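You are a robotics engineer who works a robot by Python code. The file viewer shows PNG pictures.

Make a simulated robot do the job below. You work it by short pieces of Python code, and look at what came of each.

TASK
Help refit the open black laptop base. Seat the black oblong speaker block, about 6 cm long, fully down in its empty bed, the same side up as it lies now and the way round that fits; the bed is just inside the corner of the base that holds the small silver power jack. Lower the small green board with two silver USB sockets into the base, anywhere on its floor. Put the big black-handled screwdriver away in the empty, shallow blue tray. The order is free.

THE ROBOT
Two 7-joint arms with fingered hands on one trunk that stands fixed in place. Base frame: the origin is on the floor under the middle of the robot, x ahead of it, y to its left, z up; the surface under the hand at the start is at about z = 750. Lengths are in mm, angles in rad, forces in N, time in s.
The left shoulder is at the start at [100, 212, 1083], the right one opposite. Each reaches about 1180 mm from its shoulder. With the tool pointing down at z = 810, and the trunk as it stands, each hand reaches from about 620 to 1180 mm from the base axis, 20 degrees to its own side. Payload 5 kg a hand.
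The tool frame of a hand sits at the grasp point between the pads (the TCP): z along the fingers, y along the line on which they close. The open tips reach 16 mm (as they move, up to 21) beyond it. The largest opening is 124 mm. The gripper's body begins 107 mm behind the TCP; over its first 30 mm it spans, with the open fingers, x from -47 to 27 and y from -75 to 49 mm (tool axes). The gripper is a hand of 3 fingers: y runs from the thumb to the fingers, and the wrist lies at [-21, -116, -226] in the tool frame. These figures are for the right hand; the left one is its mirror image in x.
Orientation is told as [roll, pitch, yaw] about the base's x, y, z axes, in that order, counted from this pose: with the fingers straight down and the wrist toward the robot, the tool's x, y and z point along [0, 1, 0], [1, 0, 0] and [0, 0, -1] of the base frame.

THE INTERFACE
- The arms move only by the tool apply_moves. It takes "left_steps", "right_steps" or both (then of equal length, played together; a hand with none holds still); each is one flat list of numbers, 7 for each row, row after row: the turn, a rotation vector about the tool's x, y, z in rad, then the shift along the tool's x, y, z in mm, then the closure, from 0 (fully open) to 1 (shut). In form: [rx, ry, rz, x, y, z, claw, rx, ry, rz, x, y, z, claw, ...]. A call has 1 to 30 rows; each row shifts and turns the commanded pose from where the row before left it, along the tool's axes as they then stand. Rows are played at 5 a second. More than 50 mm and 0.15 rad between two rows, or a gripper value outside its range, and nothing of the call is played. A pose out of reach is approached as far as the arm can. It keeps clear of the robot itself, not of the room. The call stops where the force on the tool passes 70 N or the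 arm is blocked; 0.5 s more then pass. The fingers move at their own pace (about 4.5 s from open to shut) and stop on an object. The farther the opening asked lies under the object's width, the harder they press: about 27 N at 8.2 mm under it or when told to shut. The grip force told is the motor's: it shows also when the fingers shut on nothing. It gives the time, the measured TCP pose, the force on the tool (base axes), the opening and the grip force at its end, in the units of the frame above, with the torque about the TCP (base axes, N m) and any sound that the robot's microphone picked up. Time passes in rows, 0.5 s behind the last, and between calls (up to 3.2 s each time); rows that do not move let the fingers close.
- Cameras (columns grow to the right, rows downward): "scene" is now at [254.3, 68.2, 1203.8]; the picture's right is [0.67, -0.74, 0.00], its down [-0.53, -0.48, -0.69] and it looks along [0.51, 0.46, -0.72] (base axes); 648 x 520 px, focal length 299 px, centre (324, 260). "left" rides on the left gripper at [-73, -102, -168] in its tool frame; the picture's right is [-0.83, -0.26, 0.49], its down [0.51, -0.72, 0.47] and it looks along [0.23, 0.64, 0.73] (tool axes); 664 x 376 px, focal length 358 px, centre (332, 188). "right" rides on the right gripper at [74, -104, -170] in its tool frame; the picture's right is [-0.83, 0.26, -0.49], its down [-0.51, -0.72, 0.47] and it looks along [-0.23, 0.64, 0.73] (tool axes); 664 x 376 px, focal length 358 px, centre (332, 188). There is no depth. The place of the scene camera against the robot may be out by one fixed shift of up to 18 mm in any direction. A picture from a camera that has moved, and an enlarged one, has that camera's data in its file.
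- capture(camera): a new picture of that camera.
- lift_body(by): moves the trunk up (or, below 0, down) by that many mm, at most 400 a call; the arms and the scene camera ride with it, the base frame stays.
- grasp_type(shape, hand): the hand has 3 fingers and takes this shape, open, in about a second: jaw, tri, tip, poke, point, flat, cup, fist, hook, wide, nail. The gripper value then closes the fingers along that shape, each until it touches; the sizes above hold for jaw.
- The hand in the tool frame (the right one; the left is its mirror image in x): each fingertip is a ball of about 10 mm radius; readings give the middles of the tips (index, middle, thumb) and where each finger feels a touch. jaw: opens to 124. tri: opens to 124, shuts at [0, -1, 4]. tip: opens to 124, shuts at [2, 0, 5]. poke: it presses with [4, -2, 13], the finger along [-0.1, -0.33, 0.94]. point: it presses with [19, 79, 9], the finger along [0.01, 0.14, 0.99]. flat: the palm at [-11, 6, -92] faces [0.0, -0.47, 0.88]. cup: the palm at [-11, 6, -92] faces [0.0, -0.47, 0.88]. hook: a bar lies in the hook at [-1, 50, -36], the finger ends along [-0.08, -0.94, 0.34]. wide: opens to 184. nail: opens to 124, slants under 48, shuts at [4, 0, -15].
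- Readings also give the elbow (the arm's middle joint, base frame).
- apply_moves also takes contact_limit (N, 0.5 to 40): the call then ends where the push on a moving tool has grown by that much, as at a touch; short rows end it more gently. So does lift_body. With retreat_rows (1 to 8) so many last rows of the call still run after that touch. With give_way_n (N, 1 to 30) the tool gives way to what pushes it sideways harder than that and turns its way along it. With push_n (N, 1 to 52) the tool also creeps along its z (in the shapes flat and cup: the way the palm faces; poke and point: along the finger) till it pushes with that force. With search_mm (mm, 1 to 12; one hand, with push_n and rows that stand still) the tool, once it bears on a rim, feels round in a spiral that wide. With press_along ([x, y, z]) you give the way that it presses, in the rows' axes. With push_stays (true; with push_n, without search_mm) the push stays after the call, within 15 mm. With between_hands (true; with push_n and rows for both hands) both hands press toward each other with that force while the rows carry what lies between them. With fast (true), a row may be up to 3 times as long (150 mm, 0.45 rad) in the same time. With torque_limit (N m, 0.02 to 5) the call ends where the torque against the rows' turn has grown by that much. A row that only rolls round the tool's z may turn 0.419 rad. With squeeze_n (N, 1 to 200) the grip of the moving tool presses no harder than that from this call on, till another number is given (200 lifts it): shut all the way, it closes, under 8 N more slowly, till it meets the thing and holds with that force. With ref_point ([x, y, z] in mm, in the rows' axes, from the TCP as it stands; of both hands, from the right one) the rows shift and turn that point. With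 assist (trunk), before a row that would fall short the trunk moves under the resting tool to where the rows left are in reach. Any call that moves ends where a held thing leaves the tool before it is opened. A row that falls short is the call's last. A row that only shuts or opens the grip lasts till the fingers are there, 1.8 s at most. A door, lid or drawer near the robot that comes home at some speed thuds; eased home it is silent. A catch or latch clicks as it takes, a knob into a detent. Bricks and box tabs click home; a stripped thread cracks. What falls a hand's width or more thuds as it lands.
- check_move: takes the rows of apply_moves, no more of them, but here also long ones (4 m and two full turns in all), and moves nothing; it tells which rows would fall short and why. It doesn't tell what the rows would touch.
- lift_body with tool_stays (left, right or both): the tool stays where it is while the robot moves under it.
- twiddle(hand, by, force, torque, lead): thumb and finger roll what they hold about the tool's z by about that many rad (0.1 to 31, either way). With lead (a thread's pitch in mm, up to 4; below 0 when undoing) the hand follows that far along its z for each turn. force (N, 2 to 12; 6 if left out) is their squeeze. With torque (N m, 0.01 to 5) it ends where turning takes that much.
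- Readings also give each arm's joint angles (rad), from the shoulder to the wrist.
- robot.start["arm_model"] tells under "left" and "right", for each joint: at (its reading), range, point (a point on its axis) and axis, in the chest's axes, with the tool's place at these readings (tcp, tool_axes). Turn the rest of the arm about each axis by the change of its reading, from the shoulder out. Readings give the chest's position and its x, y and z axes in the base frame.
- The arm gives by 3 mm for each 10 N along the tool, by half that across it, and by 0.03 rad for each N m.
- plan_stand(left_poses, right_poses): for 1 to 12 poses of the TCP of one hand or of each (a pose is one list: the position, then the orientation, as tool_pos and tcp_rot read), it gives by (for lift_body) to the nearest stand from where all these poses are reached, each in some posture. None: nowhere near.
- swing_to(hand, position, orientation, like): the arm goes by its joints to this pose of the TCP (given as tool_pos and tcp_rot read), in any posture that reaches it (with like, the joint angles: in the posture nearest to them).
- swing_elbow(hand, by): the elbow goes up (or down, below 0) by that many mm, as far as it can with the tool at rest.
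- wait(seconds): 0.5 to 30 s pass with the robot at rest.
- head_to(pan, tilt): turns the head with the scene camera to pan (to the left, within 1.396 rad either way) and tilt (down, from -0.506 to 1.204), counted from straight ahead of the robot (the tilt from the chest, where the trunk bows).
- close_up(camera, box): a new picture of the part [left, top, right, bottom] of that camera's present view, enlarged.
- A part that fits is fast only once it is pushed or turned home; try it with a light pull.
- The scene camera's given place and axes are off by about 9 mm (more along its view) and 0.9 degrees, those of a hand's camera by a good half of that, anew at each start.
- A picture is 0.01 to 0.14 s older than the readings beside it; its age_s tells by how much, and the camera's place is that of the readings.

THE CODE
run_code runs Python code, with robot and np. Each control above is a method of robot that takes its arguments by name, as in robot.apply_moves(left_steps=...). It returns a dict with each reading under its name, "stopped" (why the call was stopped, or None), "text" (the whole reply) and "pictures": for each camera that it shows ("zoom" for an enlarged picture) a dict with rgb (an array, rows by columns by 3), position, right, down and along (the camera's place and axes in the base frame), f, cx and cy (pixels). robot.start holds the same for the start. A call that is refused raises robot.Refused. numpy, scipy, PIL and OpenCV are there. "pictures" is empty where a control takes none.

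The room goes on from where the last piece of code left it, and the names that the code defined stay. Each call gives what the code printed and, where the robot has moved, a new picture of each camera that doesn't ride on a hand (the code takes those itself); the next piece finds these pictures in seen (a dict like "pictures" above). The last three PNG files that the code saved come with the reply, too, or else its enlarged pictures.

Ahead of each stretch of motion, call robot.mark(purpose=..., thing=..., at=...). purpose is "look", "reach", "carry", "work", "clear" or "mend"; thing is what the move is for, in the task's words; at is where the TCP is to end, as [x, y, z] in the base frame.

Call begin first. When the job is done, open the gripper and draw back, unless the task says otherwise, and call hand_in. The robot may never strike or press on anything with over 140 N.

Request:
begin()

```text
The code runs in /workdir/runs/start0.
time_s: 0.0
left_tool_pos: [440.2, 581.7, 1038.8]
left_tcp_rot: [-0.002, 0.001, 0.001]
left_ft_force: [-0.5, 0.8, 0.4]
left_torque: [0.05, 0.0, -0.02]
left_width: 123.4
left_gripper_force: 0.1
left_shape: jaw
left_fingertips: [[-9.1, 70.7, 4.3], [16.3, 71.0, 4.8], [-0.2, -71.9, 1.7]]
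left_joint angles: [0.258, 1.141, 1.222, 2.189, 1.48, -1.826, 0.216]
left_elbow: [49.9, 661.1, 920.5]
right_tool_pos: [799.4, 39.4, 1037.6]
right_tcp_rot: [-0.001, 0.001, -0.001]
right_ft_force: [-0.7, -0.9, -0.2]
right_torque: [0.0, -0.03, 0.02]
right_width: 123.6
right_gripper_force: 0.0
right_shape: jaw
right_fingertips: [[8.8, 71.2, 4.2], [-16.0, 72.2, 5.6], [-0.4, -72.5, 2.4]]
right_joint angles: [1.904, 0.209, -0.764, 1.726, 0.621, -2.011, 0.885]
right_elbow: [559.2, -286.6, 970.1]
trunk travel left (down, up): [-271.0, 292.0]
chest position: [83.5, -0.1, 1095.7]
chest axes: [[0.8056, -0.0002, -0.5925], [0.0002, 1.0, 0.0], [0.5925, -0.0001, 0.8056]]
head pan, tilt: [0.735, 0.805]
at 0 s; pictures: scene
```

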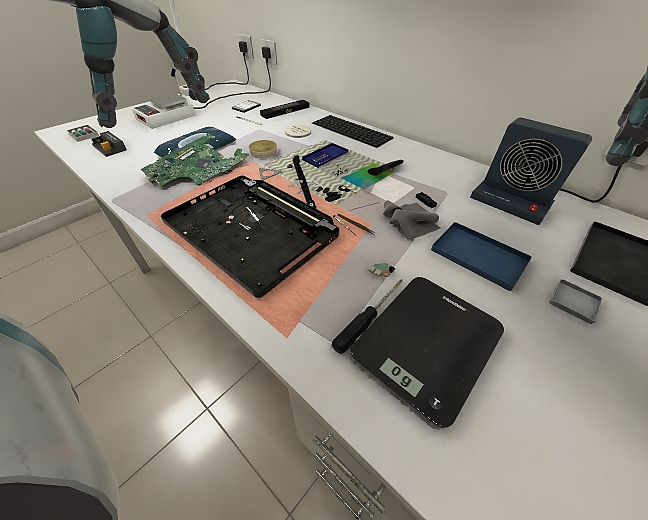

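```python
from PIL import Image
import json
print(robot.start.keys())
print({k:v for k,v in robot.start['pictures']['scene'].items() if k!='rgb'})
print(robot.start['arm_model'])
def save(p,name):
    Image.fromarray(p['rgb']).save(name)
r=robot.close_up(camera='scene',box=[140,140,380,320]); z1=r['pictures']['zoom']; save(z1,'a.png'); print(r['text']); print({k:v for k,v in z1.items() if k!='rgb'})
r=robot.capture(camera='left'); L0=r['pictures']['left']; save(L0,'b.png');print({k:v for k,v in L0.items() if k!='rgb'})
r=robot.capture(camera='right'); R0=r['pictures']['right']; save(R0,'c.png');print({k:v for k,v in R0.items() if k!='rgb'})
```

```text
dict_keys(['stopped', 'text', 'time_s', 'left_tool_pos', 'left_tcp_rot', 'left_ft_force', 'left_torque', 'left_width', 'left_gripper_force', 'left_shape', 'left_fingertips', 'left_joint angles', 'left_elbow', 'right_tool_pos', 'right_tcp_rot', 'right_ft_force', 'right_torque', 'right_width', 'right_gripper_force', 'right_shape', 'right_fingertips', 'right_joint angles', 'right_elbow', 'trunk travel left (down, up)', 'chest position', 'chest axes', 'head pan, tilt', 'pictures', 'arm_model'])
{'position': array([ 254.3,   68.2, 1203.8]), 'right': array([ 0.6707, -0.7418,  0.    ]), 'down': array([-0.5346, -0.4834, -0.6932]), 'along': array([ 0.5142,  0.4649, -0.7207]), 'f': 298.6, 'cx': 324.0, 'cy': 260.0, 'age_s': 0.096}
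{'left': {'at': [0.25761, 1.14057, 1.22225, 2.18934, 1.48021, -1.82509, 0.21625], 'range': [[-1.15192, 2.96706], [-0.40143, 2.56563], [-2.56563, 2.56563], [0.03491, 2.51327], [-2.86234, 2.86234], [-2.00713, 2.00713], [-3.00197, 3.00197]], 'point': [[20.0, 127.9, 0.0], [20.0, 211.7, 0.0], [35.2, 342.2, -57.9], [74.9, 660.6, -160.1], [84.6, 666.0, -14.8], [93.7, 603.6, 278.8], [146.4, 603.6, 263.1]], 'axis': [[0.0, -1.0, 0.0], [0.967, 0.0, 0.2547], [-0.1062, -0.9089, 0.4033], [0.9879, -0.1425, -0.0608], [-0.0302, 0.2078, -0.9777], [-0.0619, -0.9767, -0.2056], [-0.958, 0.0003, 0.2869]], 'slides': [False, False, False, False, False, False, False], 'tcp': [320.5, 582.2, 165.7], 'tool_axes': [[0.0004, 1.0, 0.0001], [0.8056, -0.0004, 0.5924], [0.5924, -0.0001, -0.8056]]}, 'right': {'at': [1.90468, 0.20944, -0.76376, 1.72631, 0.62064, -2.0101, 0.88541], 'range': [[-1.15192, 2.96706], [-0.40143, 2.56563], [-2.56563, 2.56563], [0.03491, 2.51327], [-2.86234, 2.86234], [-2.00713, 2.00713], [-3.00197, 3.00197]], 'point': [[20.0, -128.0, 0.0], [20.0, -211.7, 0.0], [152.6, -241.6, 46.0], [458.5, -286.9, 179.5], [456.4, -191.6, 289.8], [383.6, 18.8, 491.3], [436.2, 18.8, 475.5]], 'axis': [[0.0, -1.0, 0.0], [0.3277, 0.0, -0.9448], [0.9241, -0.208, 0.3205], [-0.3685, -0.7065, 0.6042], [-0.2426, 0.7005, 0.6711], [0.222, -0.6333, 0.7414], [0.9579, -0.0002, -0.2871]], 'slides': [False, False, False, False, False, False, False], 'tcp': [610.4, 40.1, 378.2], 'tool_axes': [[0.0003, 1.0, 0.0003], [0.8058, -0.0005, 0.5923], [0.5923, 0.0001, -0.8058]]}}
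2.70 times; it has an f, cx and cy of its own
{'position': array([ 254.3,   68.2, 1203.8]), 'right': array([ 0.6707, -0.7418,  0.    ]), 'down': array([-0.5346, -0.4834, -0.6932]), 'along': array([ 0.5142,  0.4649, -0.7207]), 'f': 806.2, 'cx': 496.8, 'cy': 341.0, 'age_s': 0.096}
{'position': array([ 338.4,  508.9, 1204.7]), 'right': array([-0.2626, -0.8296, -0.4928]), 'down': array([-0.7216,  0.5079, -0.4705]), 'along': array([ 0.6405,  0.2321, -0.732 ]), 'f': 358.1, 'cx': 332.0, 'cy': 188.0, 'age_s': 0.086}
{'position': array([ 695.8,  113.3, 1207.4]), 'right': array([ 0.262 , -0.8298,  0.4927]), 'down': array([-0.7218, -0.5074, -0.4707]), 'along': array([ 0.6406, -0.2322, -0.7319]), 'f': 358.1, 'cx': 332.0, 'cy': 188.0, 'age_s': 0.096}
at 0 s; pictures: a.png, b.png, c.png
```

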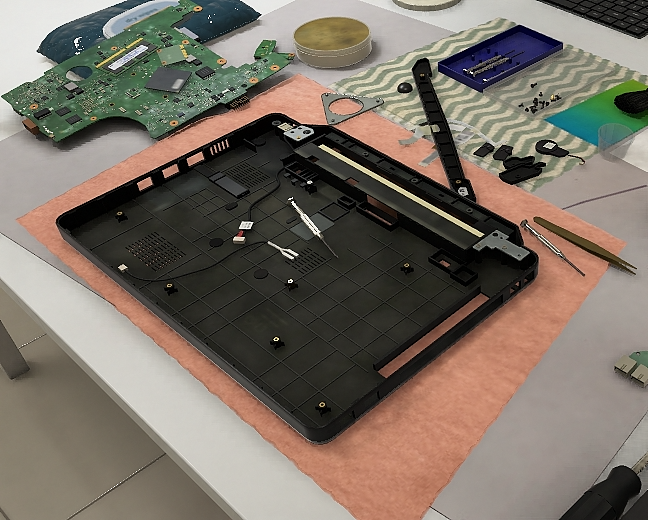

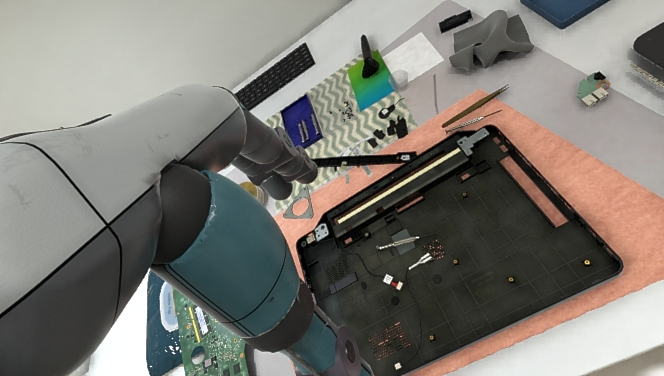

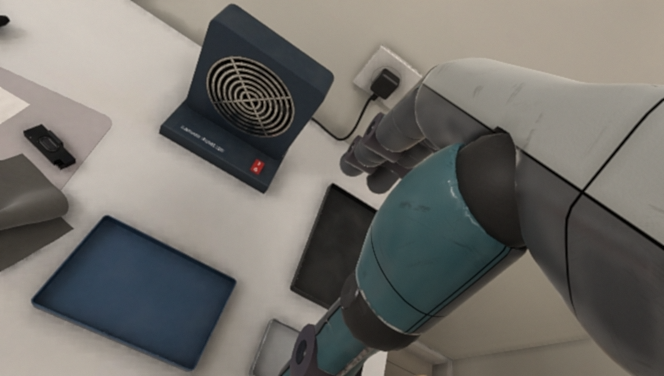

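```python
S0=robot.start['pictures']['scene']
def zoom(cam,box,name=None):
    r=robot.close_up(camera=cam,box=box); p=r['pictures']['zoom']
    if name: save(p,name)
    return p
zS_bed=zoom('scene',[270,195,360,267],'a.png')
zL_bed=zoom('left',[430,110,540,190],'b.png')
zR_spk=zoom('right',[0,110,110,180],'c.png')
```

```text
at 0 s; pictures: a.png, b.png, c.png
```

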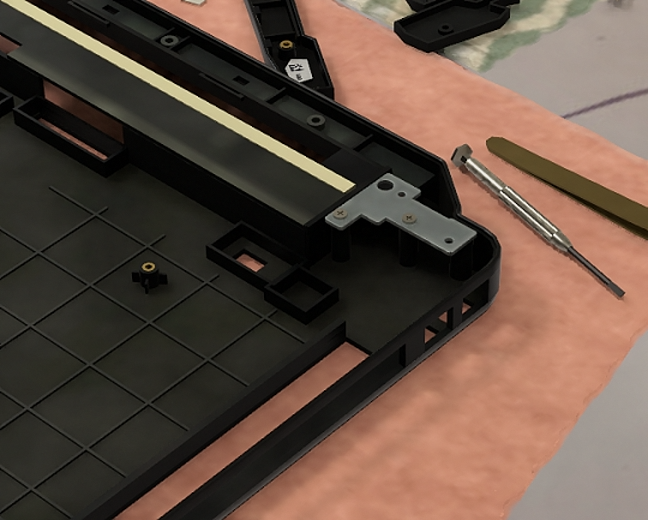

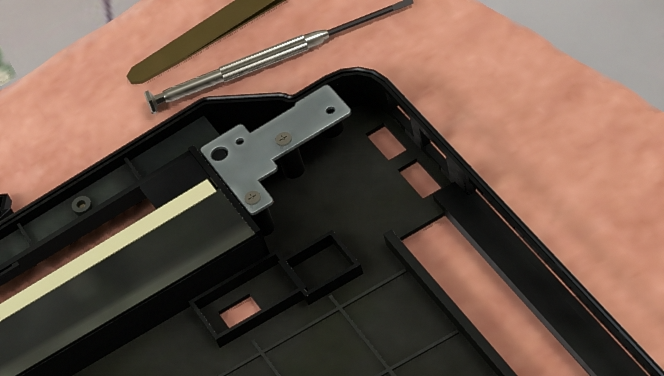

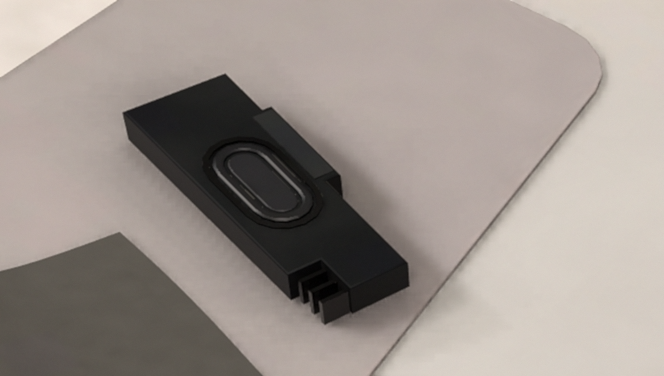

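```python
zS_bed2=zoom('scene',[215,165,305,237],'a.png')
zL_bed2=zoom('left',[280,205,390,285],'b.png')
zL_spk=zoom('left',[400,0,510,63],'c.png')
```

```text
at 0 s; pictures: a.png, b.png, c.png
```

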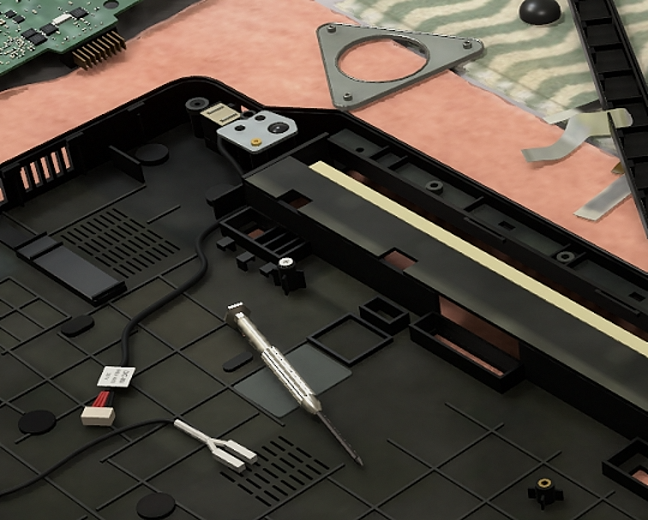

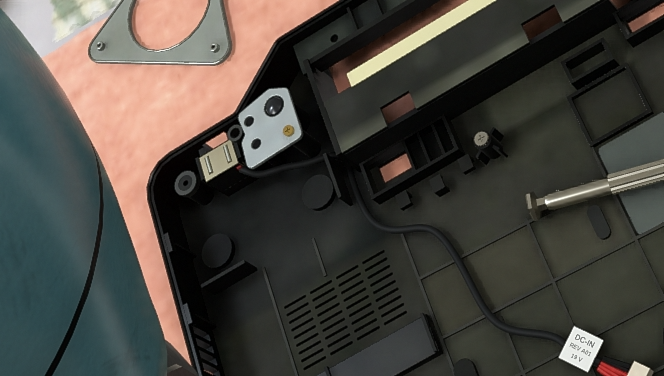

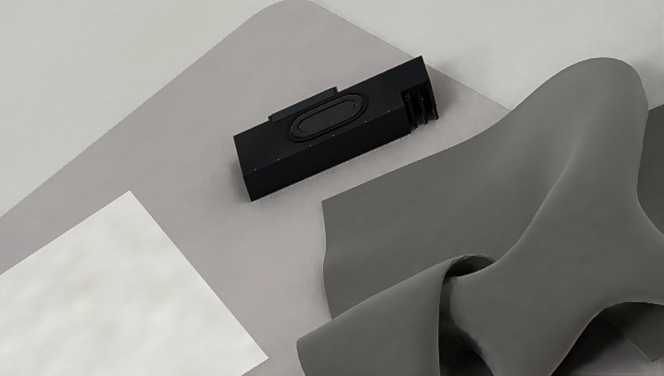

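```python
def bright(p,name,g=0.5,scale=2,crop=None,hi=255):
    a=p['rgb'].astype(float)
    if crop: a=a[crop[1]:crop[3],crop[0]:crop[2]]
    a=(np.clip(a/hi,0,1)**g*255).astype(np.uint8)
    im=Image.fromarray(a); im=im.resize((int(im.width*scale),int(im.height*scale)),Image.BICUBIC); im.save(name)
zL_b=zoom('left',[294,229,358,265+8]); bright(zL_b,'a.png',hi=140,g=0.6)
zS_b=zoom('scene',[222,170,268,207]); bright(zS_b,'b.png',hi=140,g=0.6)
print(zL_b['rgb'].shape,zL_b['f'],zS_b['rgb'].shape,zS_b['f'])
```

```text
(376, 664, 3) 3060.0 (520, 648, 3) 4196.5
at 0 s; pictures: a.png, b.png
```

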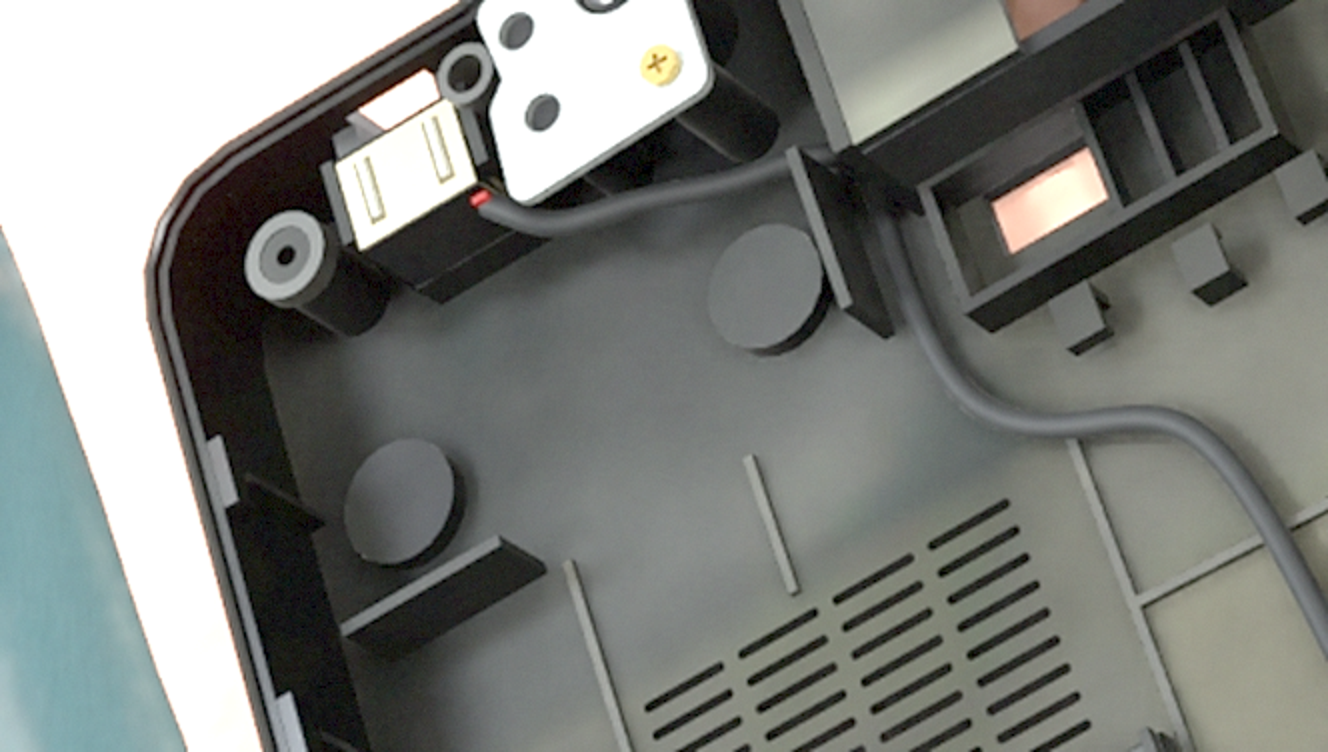

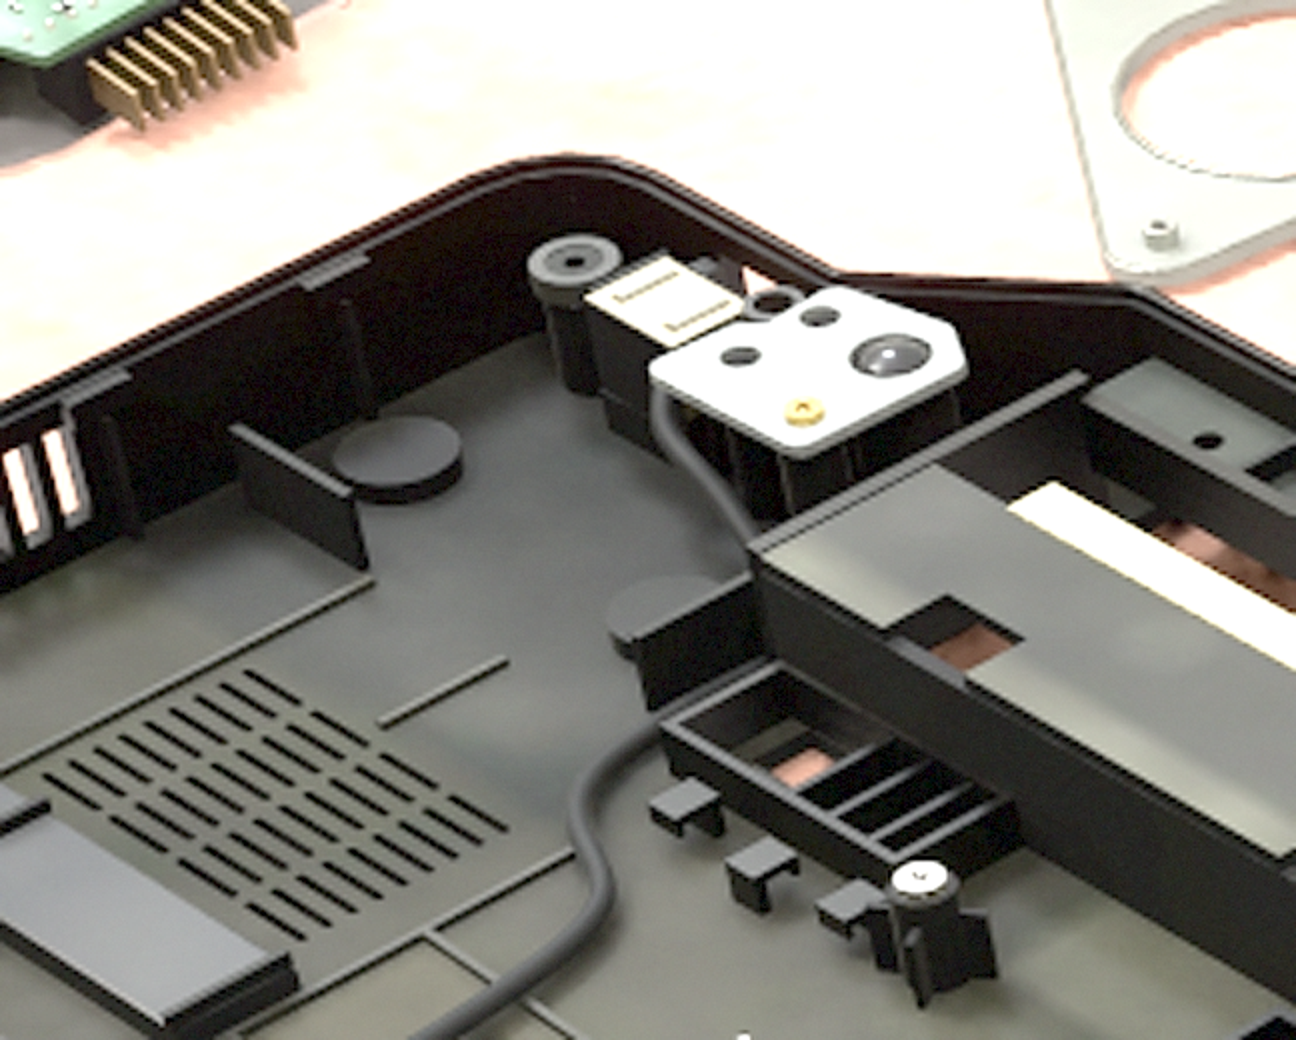

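```python
def ray(p,u,v):
    d=np.array(p['along'])+np.array(p['right'])*(u-p['cx'])/p['f']+np.array(p['down'])*(v-p['cy'])/p['f']
    return np.array(p['position'],float),d/np.linalg.norm(d)
def onz(p,u,v,z):
    o,d=ray(p,u,v); return o+d*(z-o[2])/d[2]
def proj(p,X):
    q=np.array(X,float)-p['position']; a=q@p['along']
    return np.array([p['cx']+p['f']*(q@p['right'])/a,p['cy']+p['f']*(q@p['down'])/a])
def tri(obs):
    A=np.zeros((3,3));b=np.zeros(3);rs=[]
    for p,u,v in obs:
        o,d=ray(p,u,v);M=np.eye(3)-np.outer(d,d);A+=M;b+=M@o;rs.append((M,o))
    X=np.linalg.solve(A,b)
    return X,[round(float(np.linalg.norm(M@(X-o))),2) for M,o in rs]
np.set_printoptions(precision=2,suppress=True,linewidth=160)
pairs={'pad1':((399,502),(397,452)),'boss':((286,256),(574,261)),'ribtopR':((499,541),(352,494)),'ribtopL':((345,631),(235,428)),'ribbotR':((546,570),(363,569)),'screw':((657,63),(803,408)),'hole':((541,112),(740,356)),'wall2top':((845,307),(635,640)),'line':((751,457),(507,660)),'line2':((794,592),(381,725))}
for k,(a,b) in pairs.items():
    print(k,*tri([(zL_b,a[0]/2,a[1]/2),(zS_b,b[0]/2,b[1]/2)]))
zR_s=zoom('right',[5,118,95,174]); bright(zR_s,'a.png',hi=160,g=0.55)
zS_s=zoom('scene',[406,184,446,216]); bright(zS_s,'b.png',hi=160,g=0.55)
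zL_s=zoom('left',[425,2,485,38]); bright(zL_s,'c.png',hi=160,g=0.55)
```

```text
pad1 [624.1  723.65 756.95] [3.48, 3.48]
boss [647.19 723.26 767.55] [3.11, 3.11]
ribtopR [611.95 712.46 762.56] [3.27, 3.27]
ribtopL [610.79 728.95 763.54] [3.48, 3.48]
ribbotR [611.36 712.28 754.84] [3.57, 3.57]
screw [642.64 680.86 770.94] [3.08, 3.08]
hole [644.77 693.33 770.43] [3.07, 3.07]
wall2top [616.26 674.72 761.03] [3.43, 3.43]
line [611.62 690.26 754.24] [3.53, 3.53]
line2 [597.25 690.16 754.29] [3.71, 3.71]
at 0 s; pictures: a.png, b.png, c.png
```

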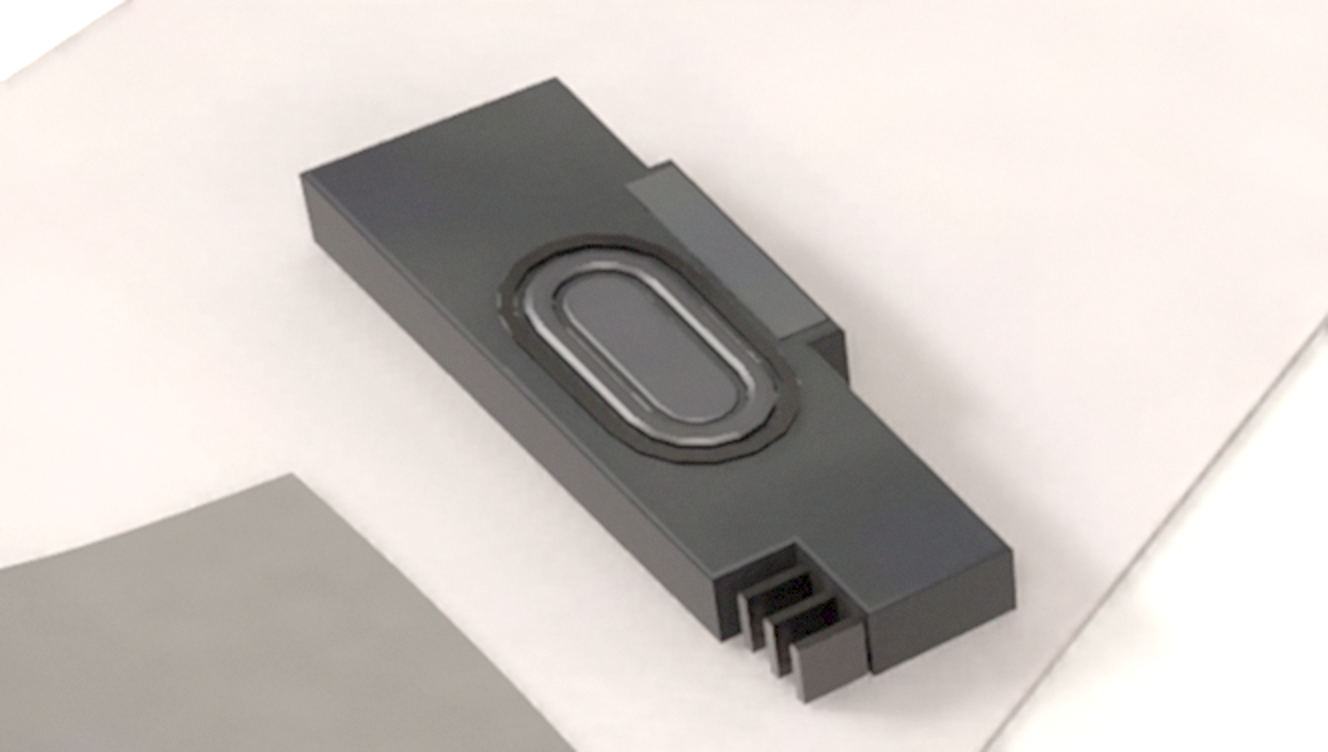

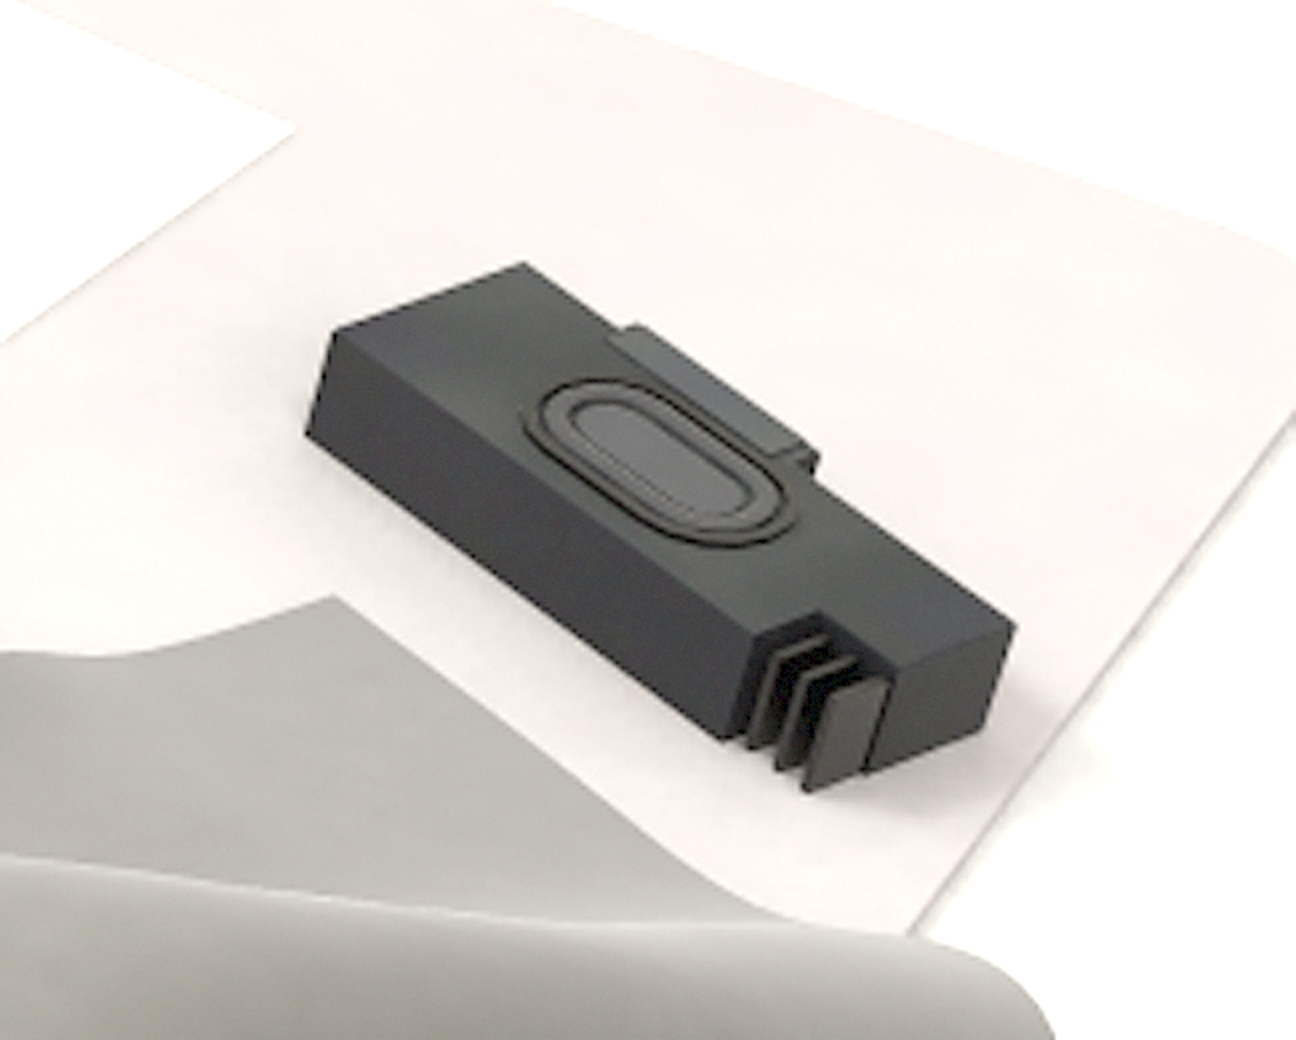

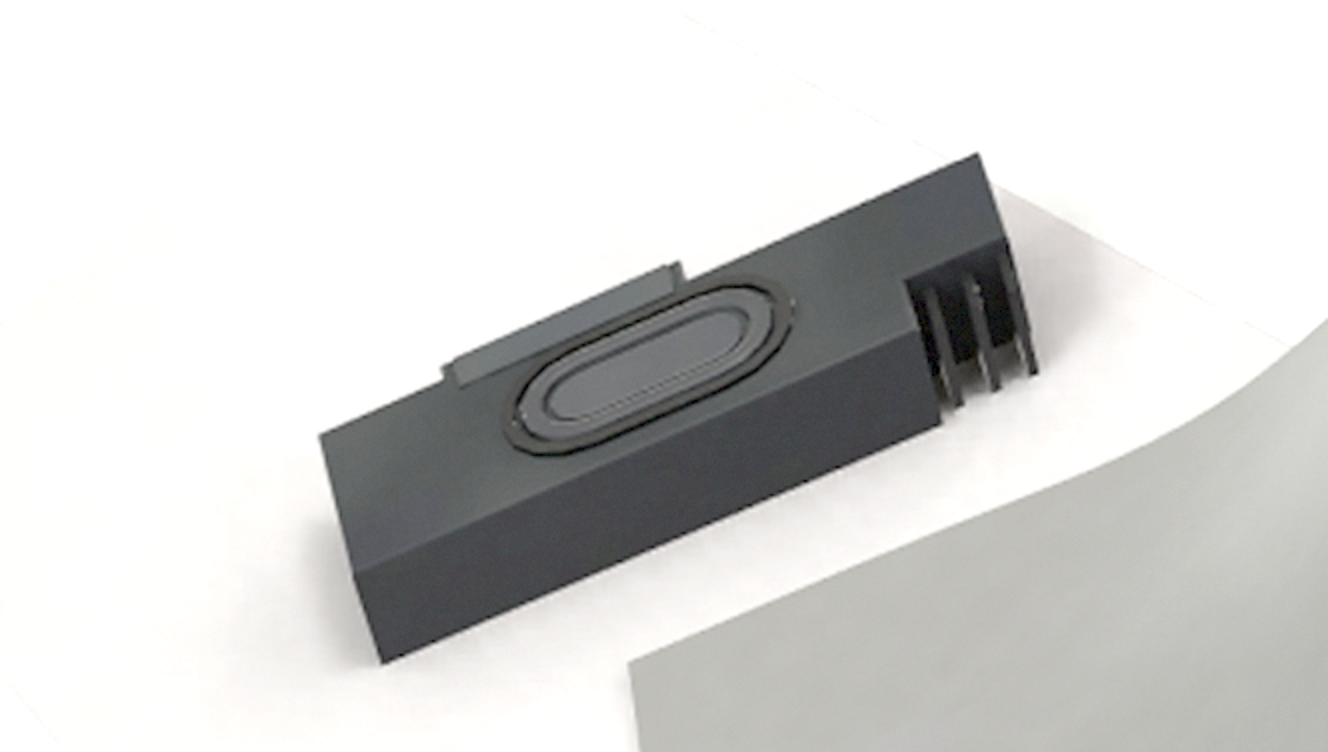

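```python
sp={'A':((302,175),(333,333),(355,572)), # near-left top
'B':((556,77),(524,262),(319,435)), # far-left top
'C':((1012,548),(1017,627),(978,152)), # far-right top
'D':((868,613),(895,670),(1005,237)),
'E':((797,541),(821,609),(904,280)),
'F':((714,579),(753,634),(918,329)),
'Ab':((315,241),(305,434),(383,664)),
'Fb':((722,641),(722,742),(942,424)),
'b1':((671,161),(637,323),(441,367)),
'b2':((843,331),(820,456),(680,261)),
'cloth':((292,474),(335,596),(629,662))}
SP={}
for k,(a,b,c) in sp.items():
    X,e=tri([(zR_s,a[0]/2,a[1]/2),(zS_s,b[0]/2,b[1]/2),(zL_s,c[0]/2,c[1]/2)]);SP[k]=X
    print(k,X,e,tri([(zR_s,a[0]/2,a[1]/2),(zL_s,c[0]/2,c[1]/2)]))
for a,b in ['AB','BC','CD','DE','EF','AF']: print(a,b,np.linalg.norm(SP[a]-SP[b]))
zS_g=zoom('scene',[360,252,404,287]); bright(zS_g,'a.png',g=0.8)
zL_g=zoom('left',[562,68,626,110]); bright(zL_g,'b.png',g=0.8)
zS_d=zoom('scene',[315,270,425,360]); bright(zS_d,'c.png',g=0.6)
```

```text
A [919.24 345.23 756.5 ] [4.34, 6.18, 4.42] (array([915.78, 347.68, 761.63]), [2.16, 2.16])
B [939.21 338.87 756.27] [4.41, 6.2, 4.31] (array([935.52, 341.4 , 761.33]), [2.1, 2.1])
C [920.77 284.31 754.9 ] [4.64, 6.28, 4.71] (array([916.96, 287.39, 760.2 ]), [2.5, 2.5])
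D [908.71 288.5  755.1 ] [4.5, 6.13, 4.63] (array([905.13, 291.46, 760.29]), [2.45, 2.45])
E [911.27 296.6  755.63] [4.49, 6.11, 4.43] (array([907.72, 299.52, 760.62]), [2.31, 2.31])
F [904.61 298.92 755.6 ] [4.43, 6.03, 4.46] (array([901.18, 301.78, 760.52]), [2.36, 2.36])
Ab [919.28 345.46 746.38] [4.38, 6.2, 4.41] (array([915.79, 347.94, 751.55]), [2.16, 2.16])
Fb [904.62 298.87 745.31] [4.54, 6.19, 4.68] (array([901.08, 301.79, 750.54]), [2.49, 2.49])
b1 [937.58 327.47 756.02] [4.43, 6.17, 4.4] (array([933.87, 330.11, 761.05]), [2.22, 2.22])
b2 [931.26 307.29 755.42] [4.54, 6.25, 4.56] (array([927.47, 310.13, 760.65]), [2.34, 2.34])
cloth [899.17 331.34 747.17] [4.45, 6.22, 4.58] (array([895.8 , 333.99, 752.3 ]), [2.36, 2.36])
A B 20.956139346268543
B C 57.607111617006524
C D 12.769062209643185
D E 8.51506368036765
E F 7.052715605624827
A F 48.57502813863482
at 0 s; pictures: a.png, b.png, c.png
```

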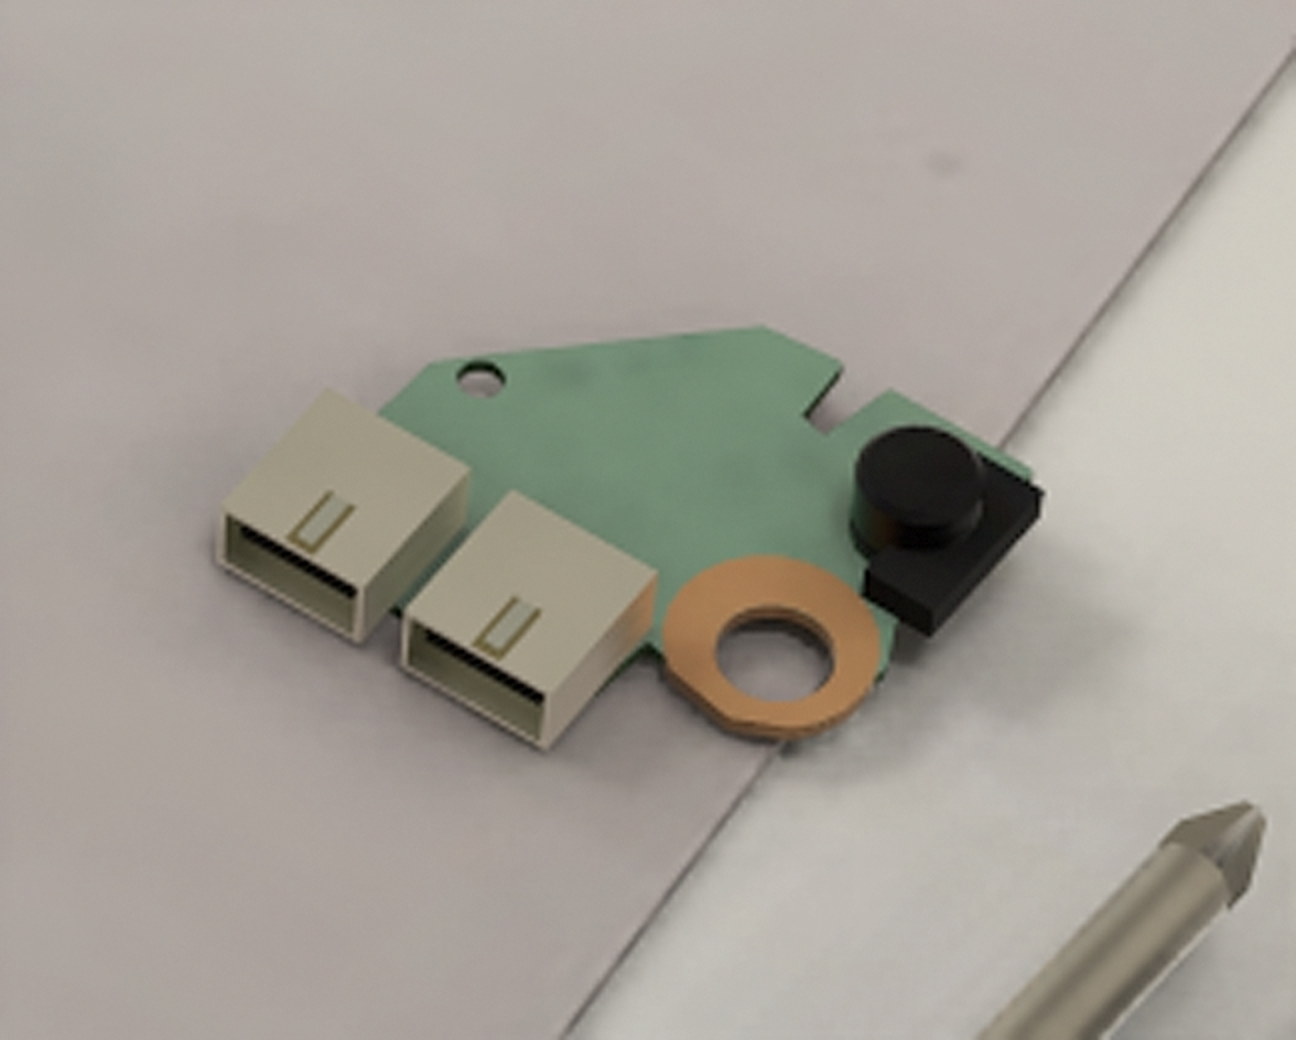

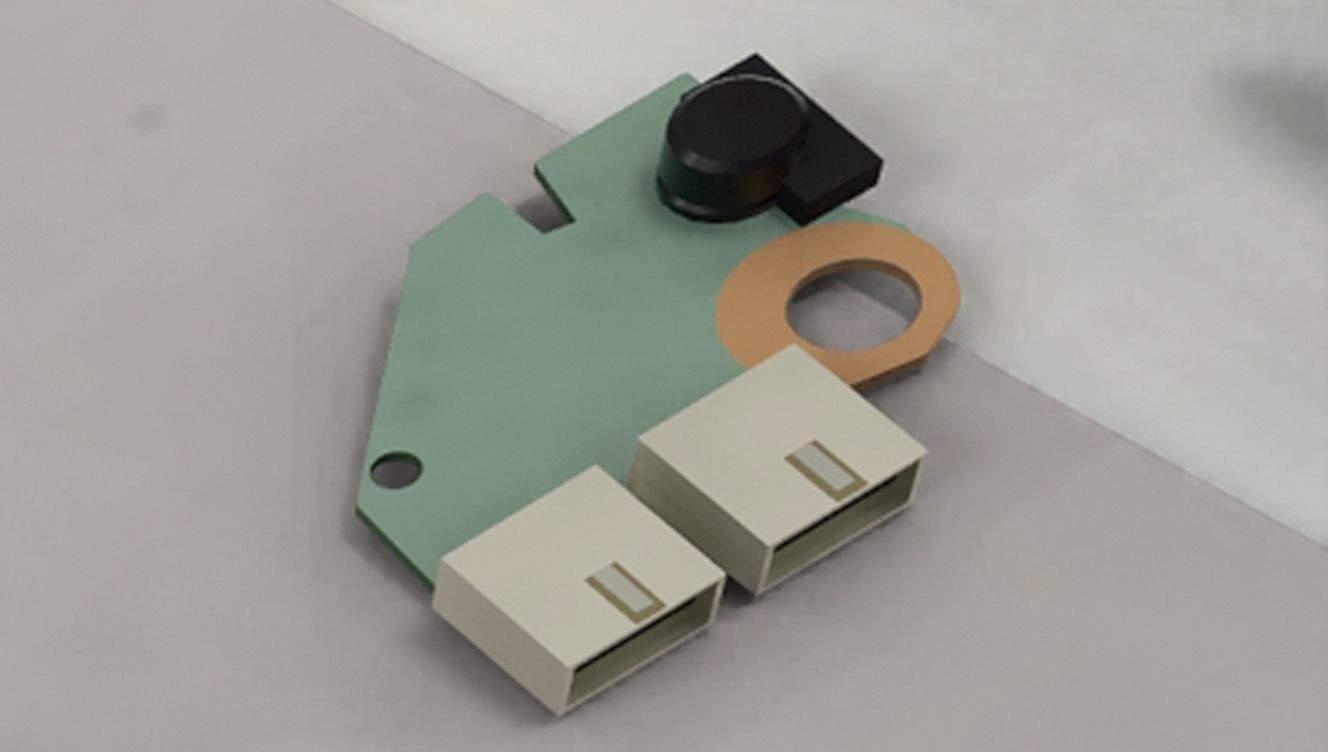

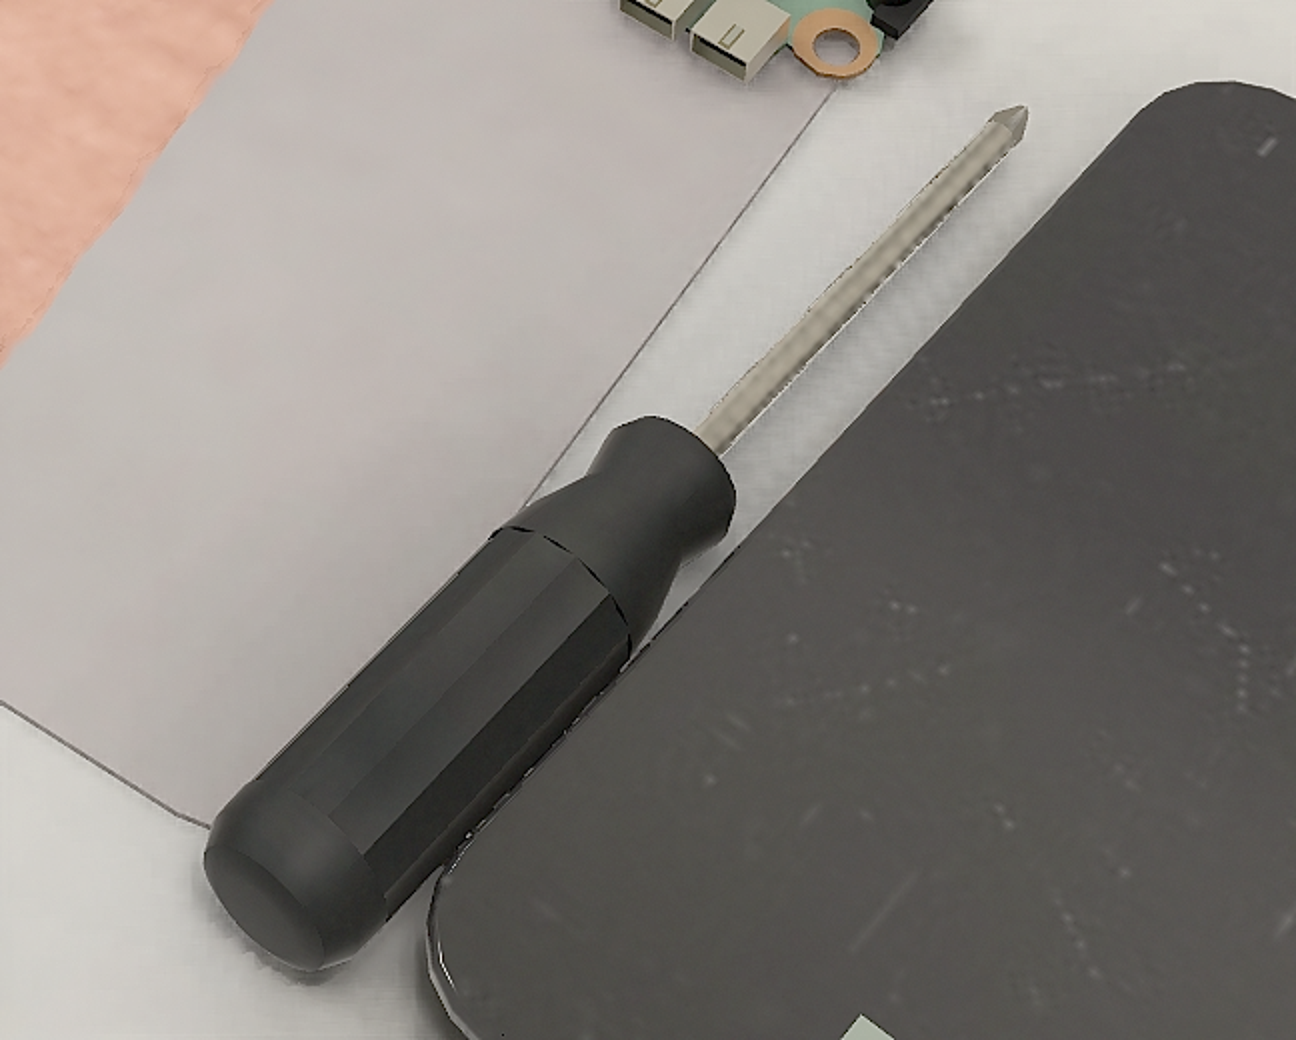

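```python
zS_t=zoom('scene',[420,205,545,305]); bright(zS_t,'a.png',g=0.7)
zR_t=zoom('right',[0,200,300,376]); bright(zR_t,'b.png',g=0.7)
zL_t=zoom('left',[500,0,664,110]); bright(zL_t,'c.png',g=0.7)
```

```text
at 0 s; pictures: a.png, b.png, c.png
```

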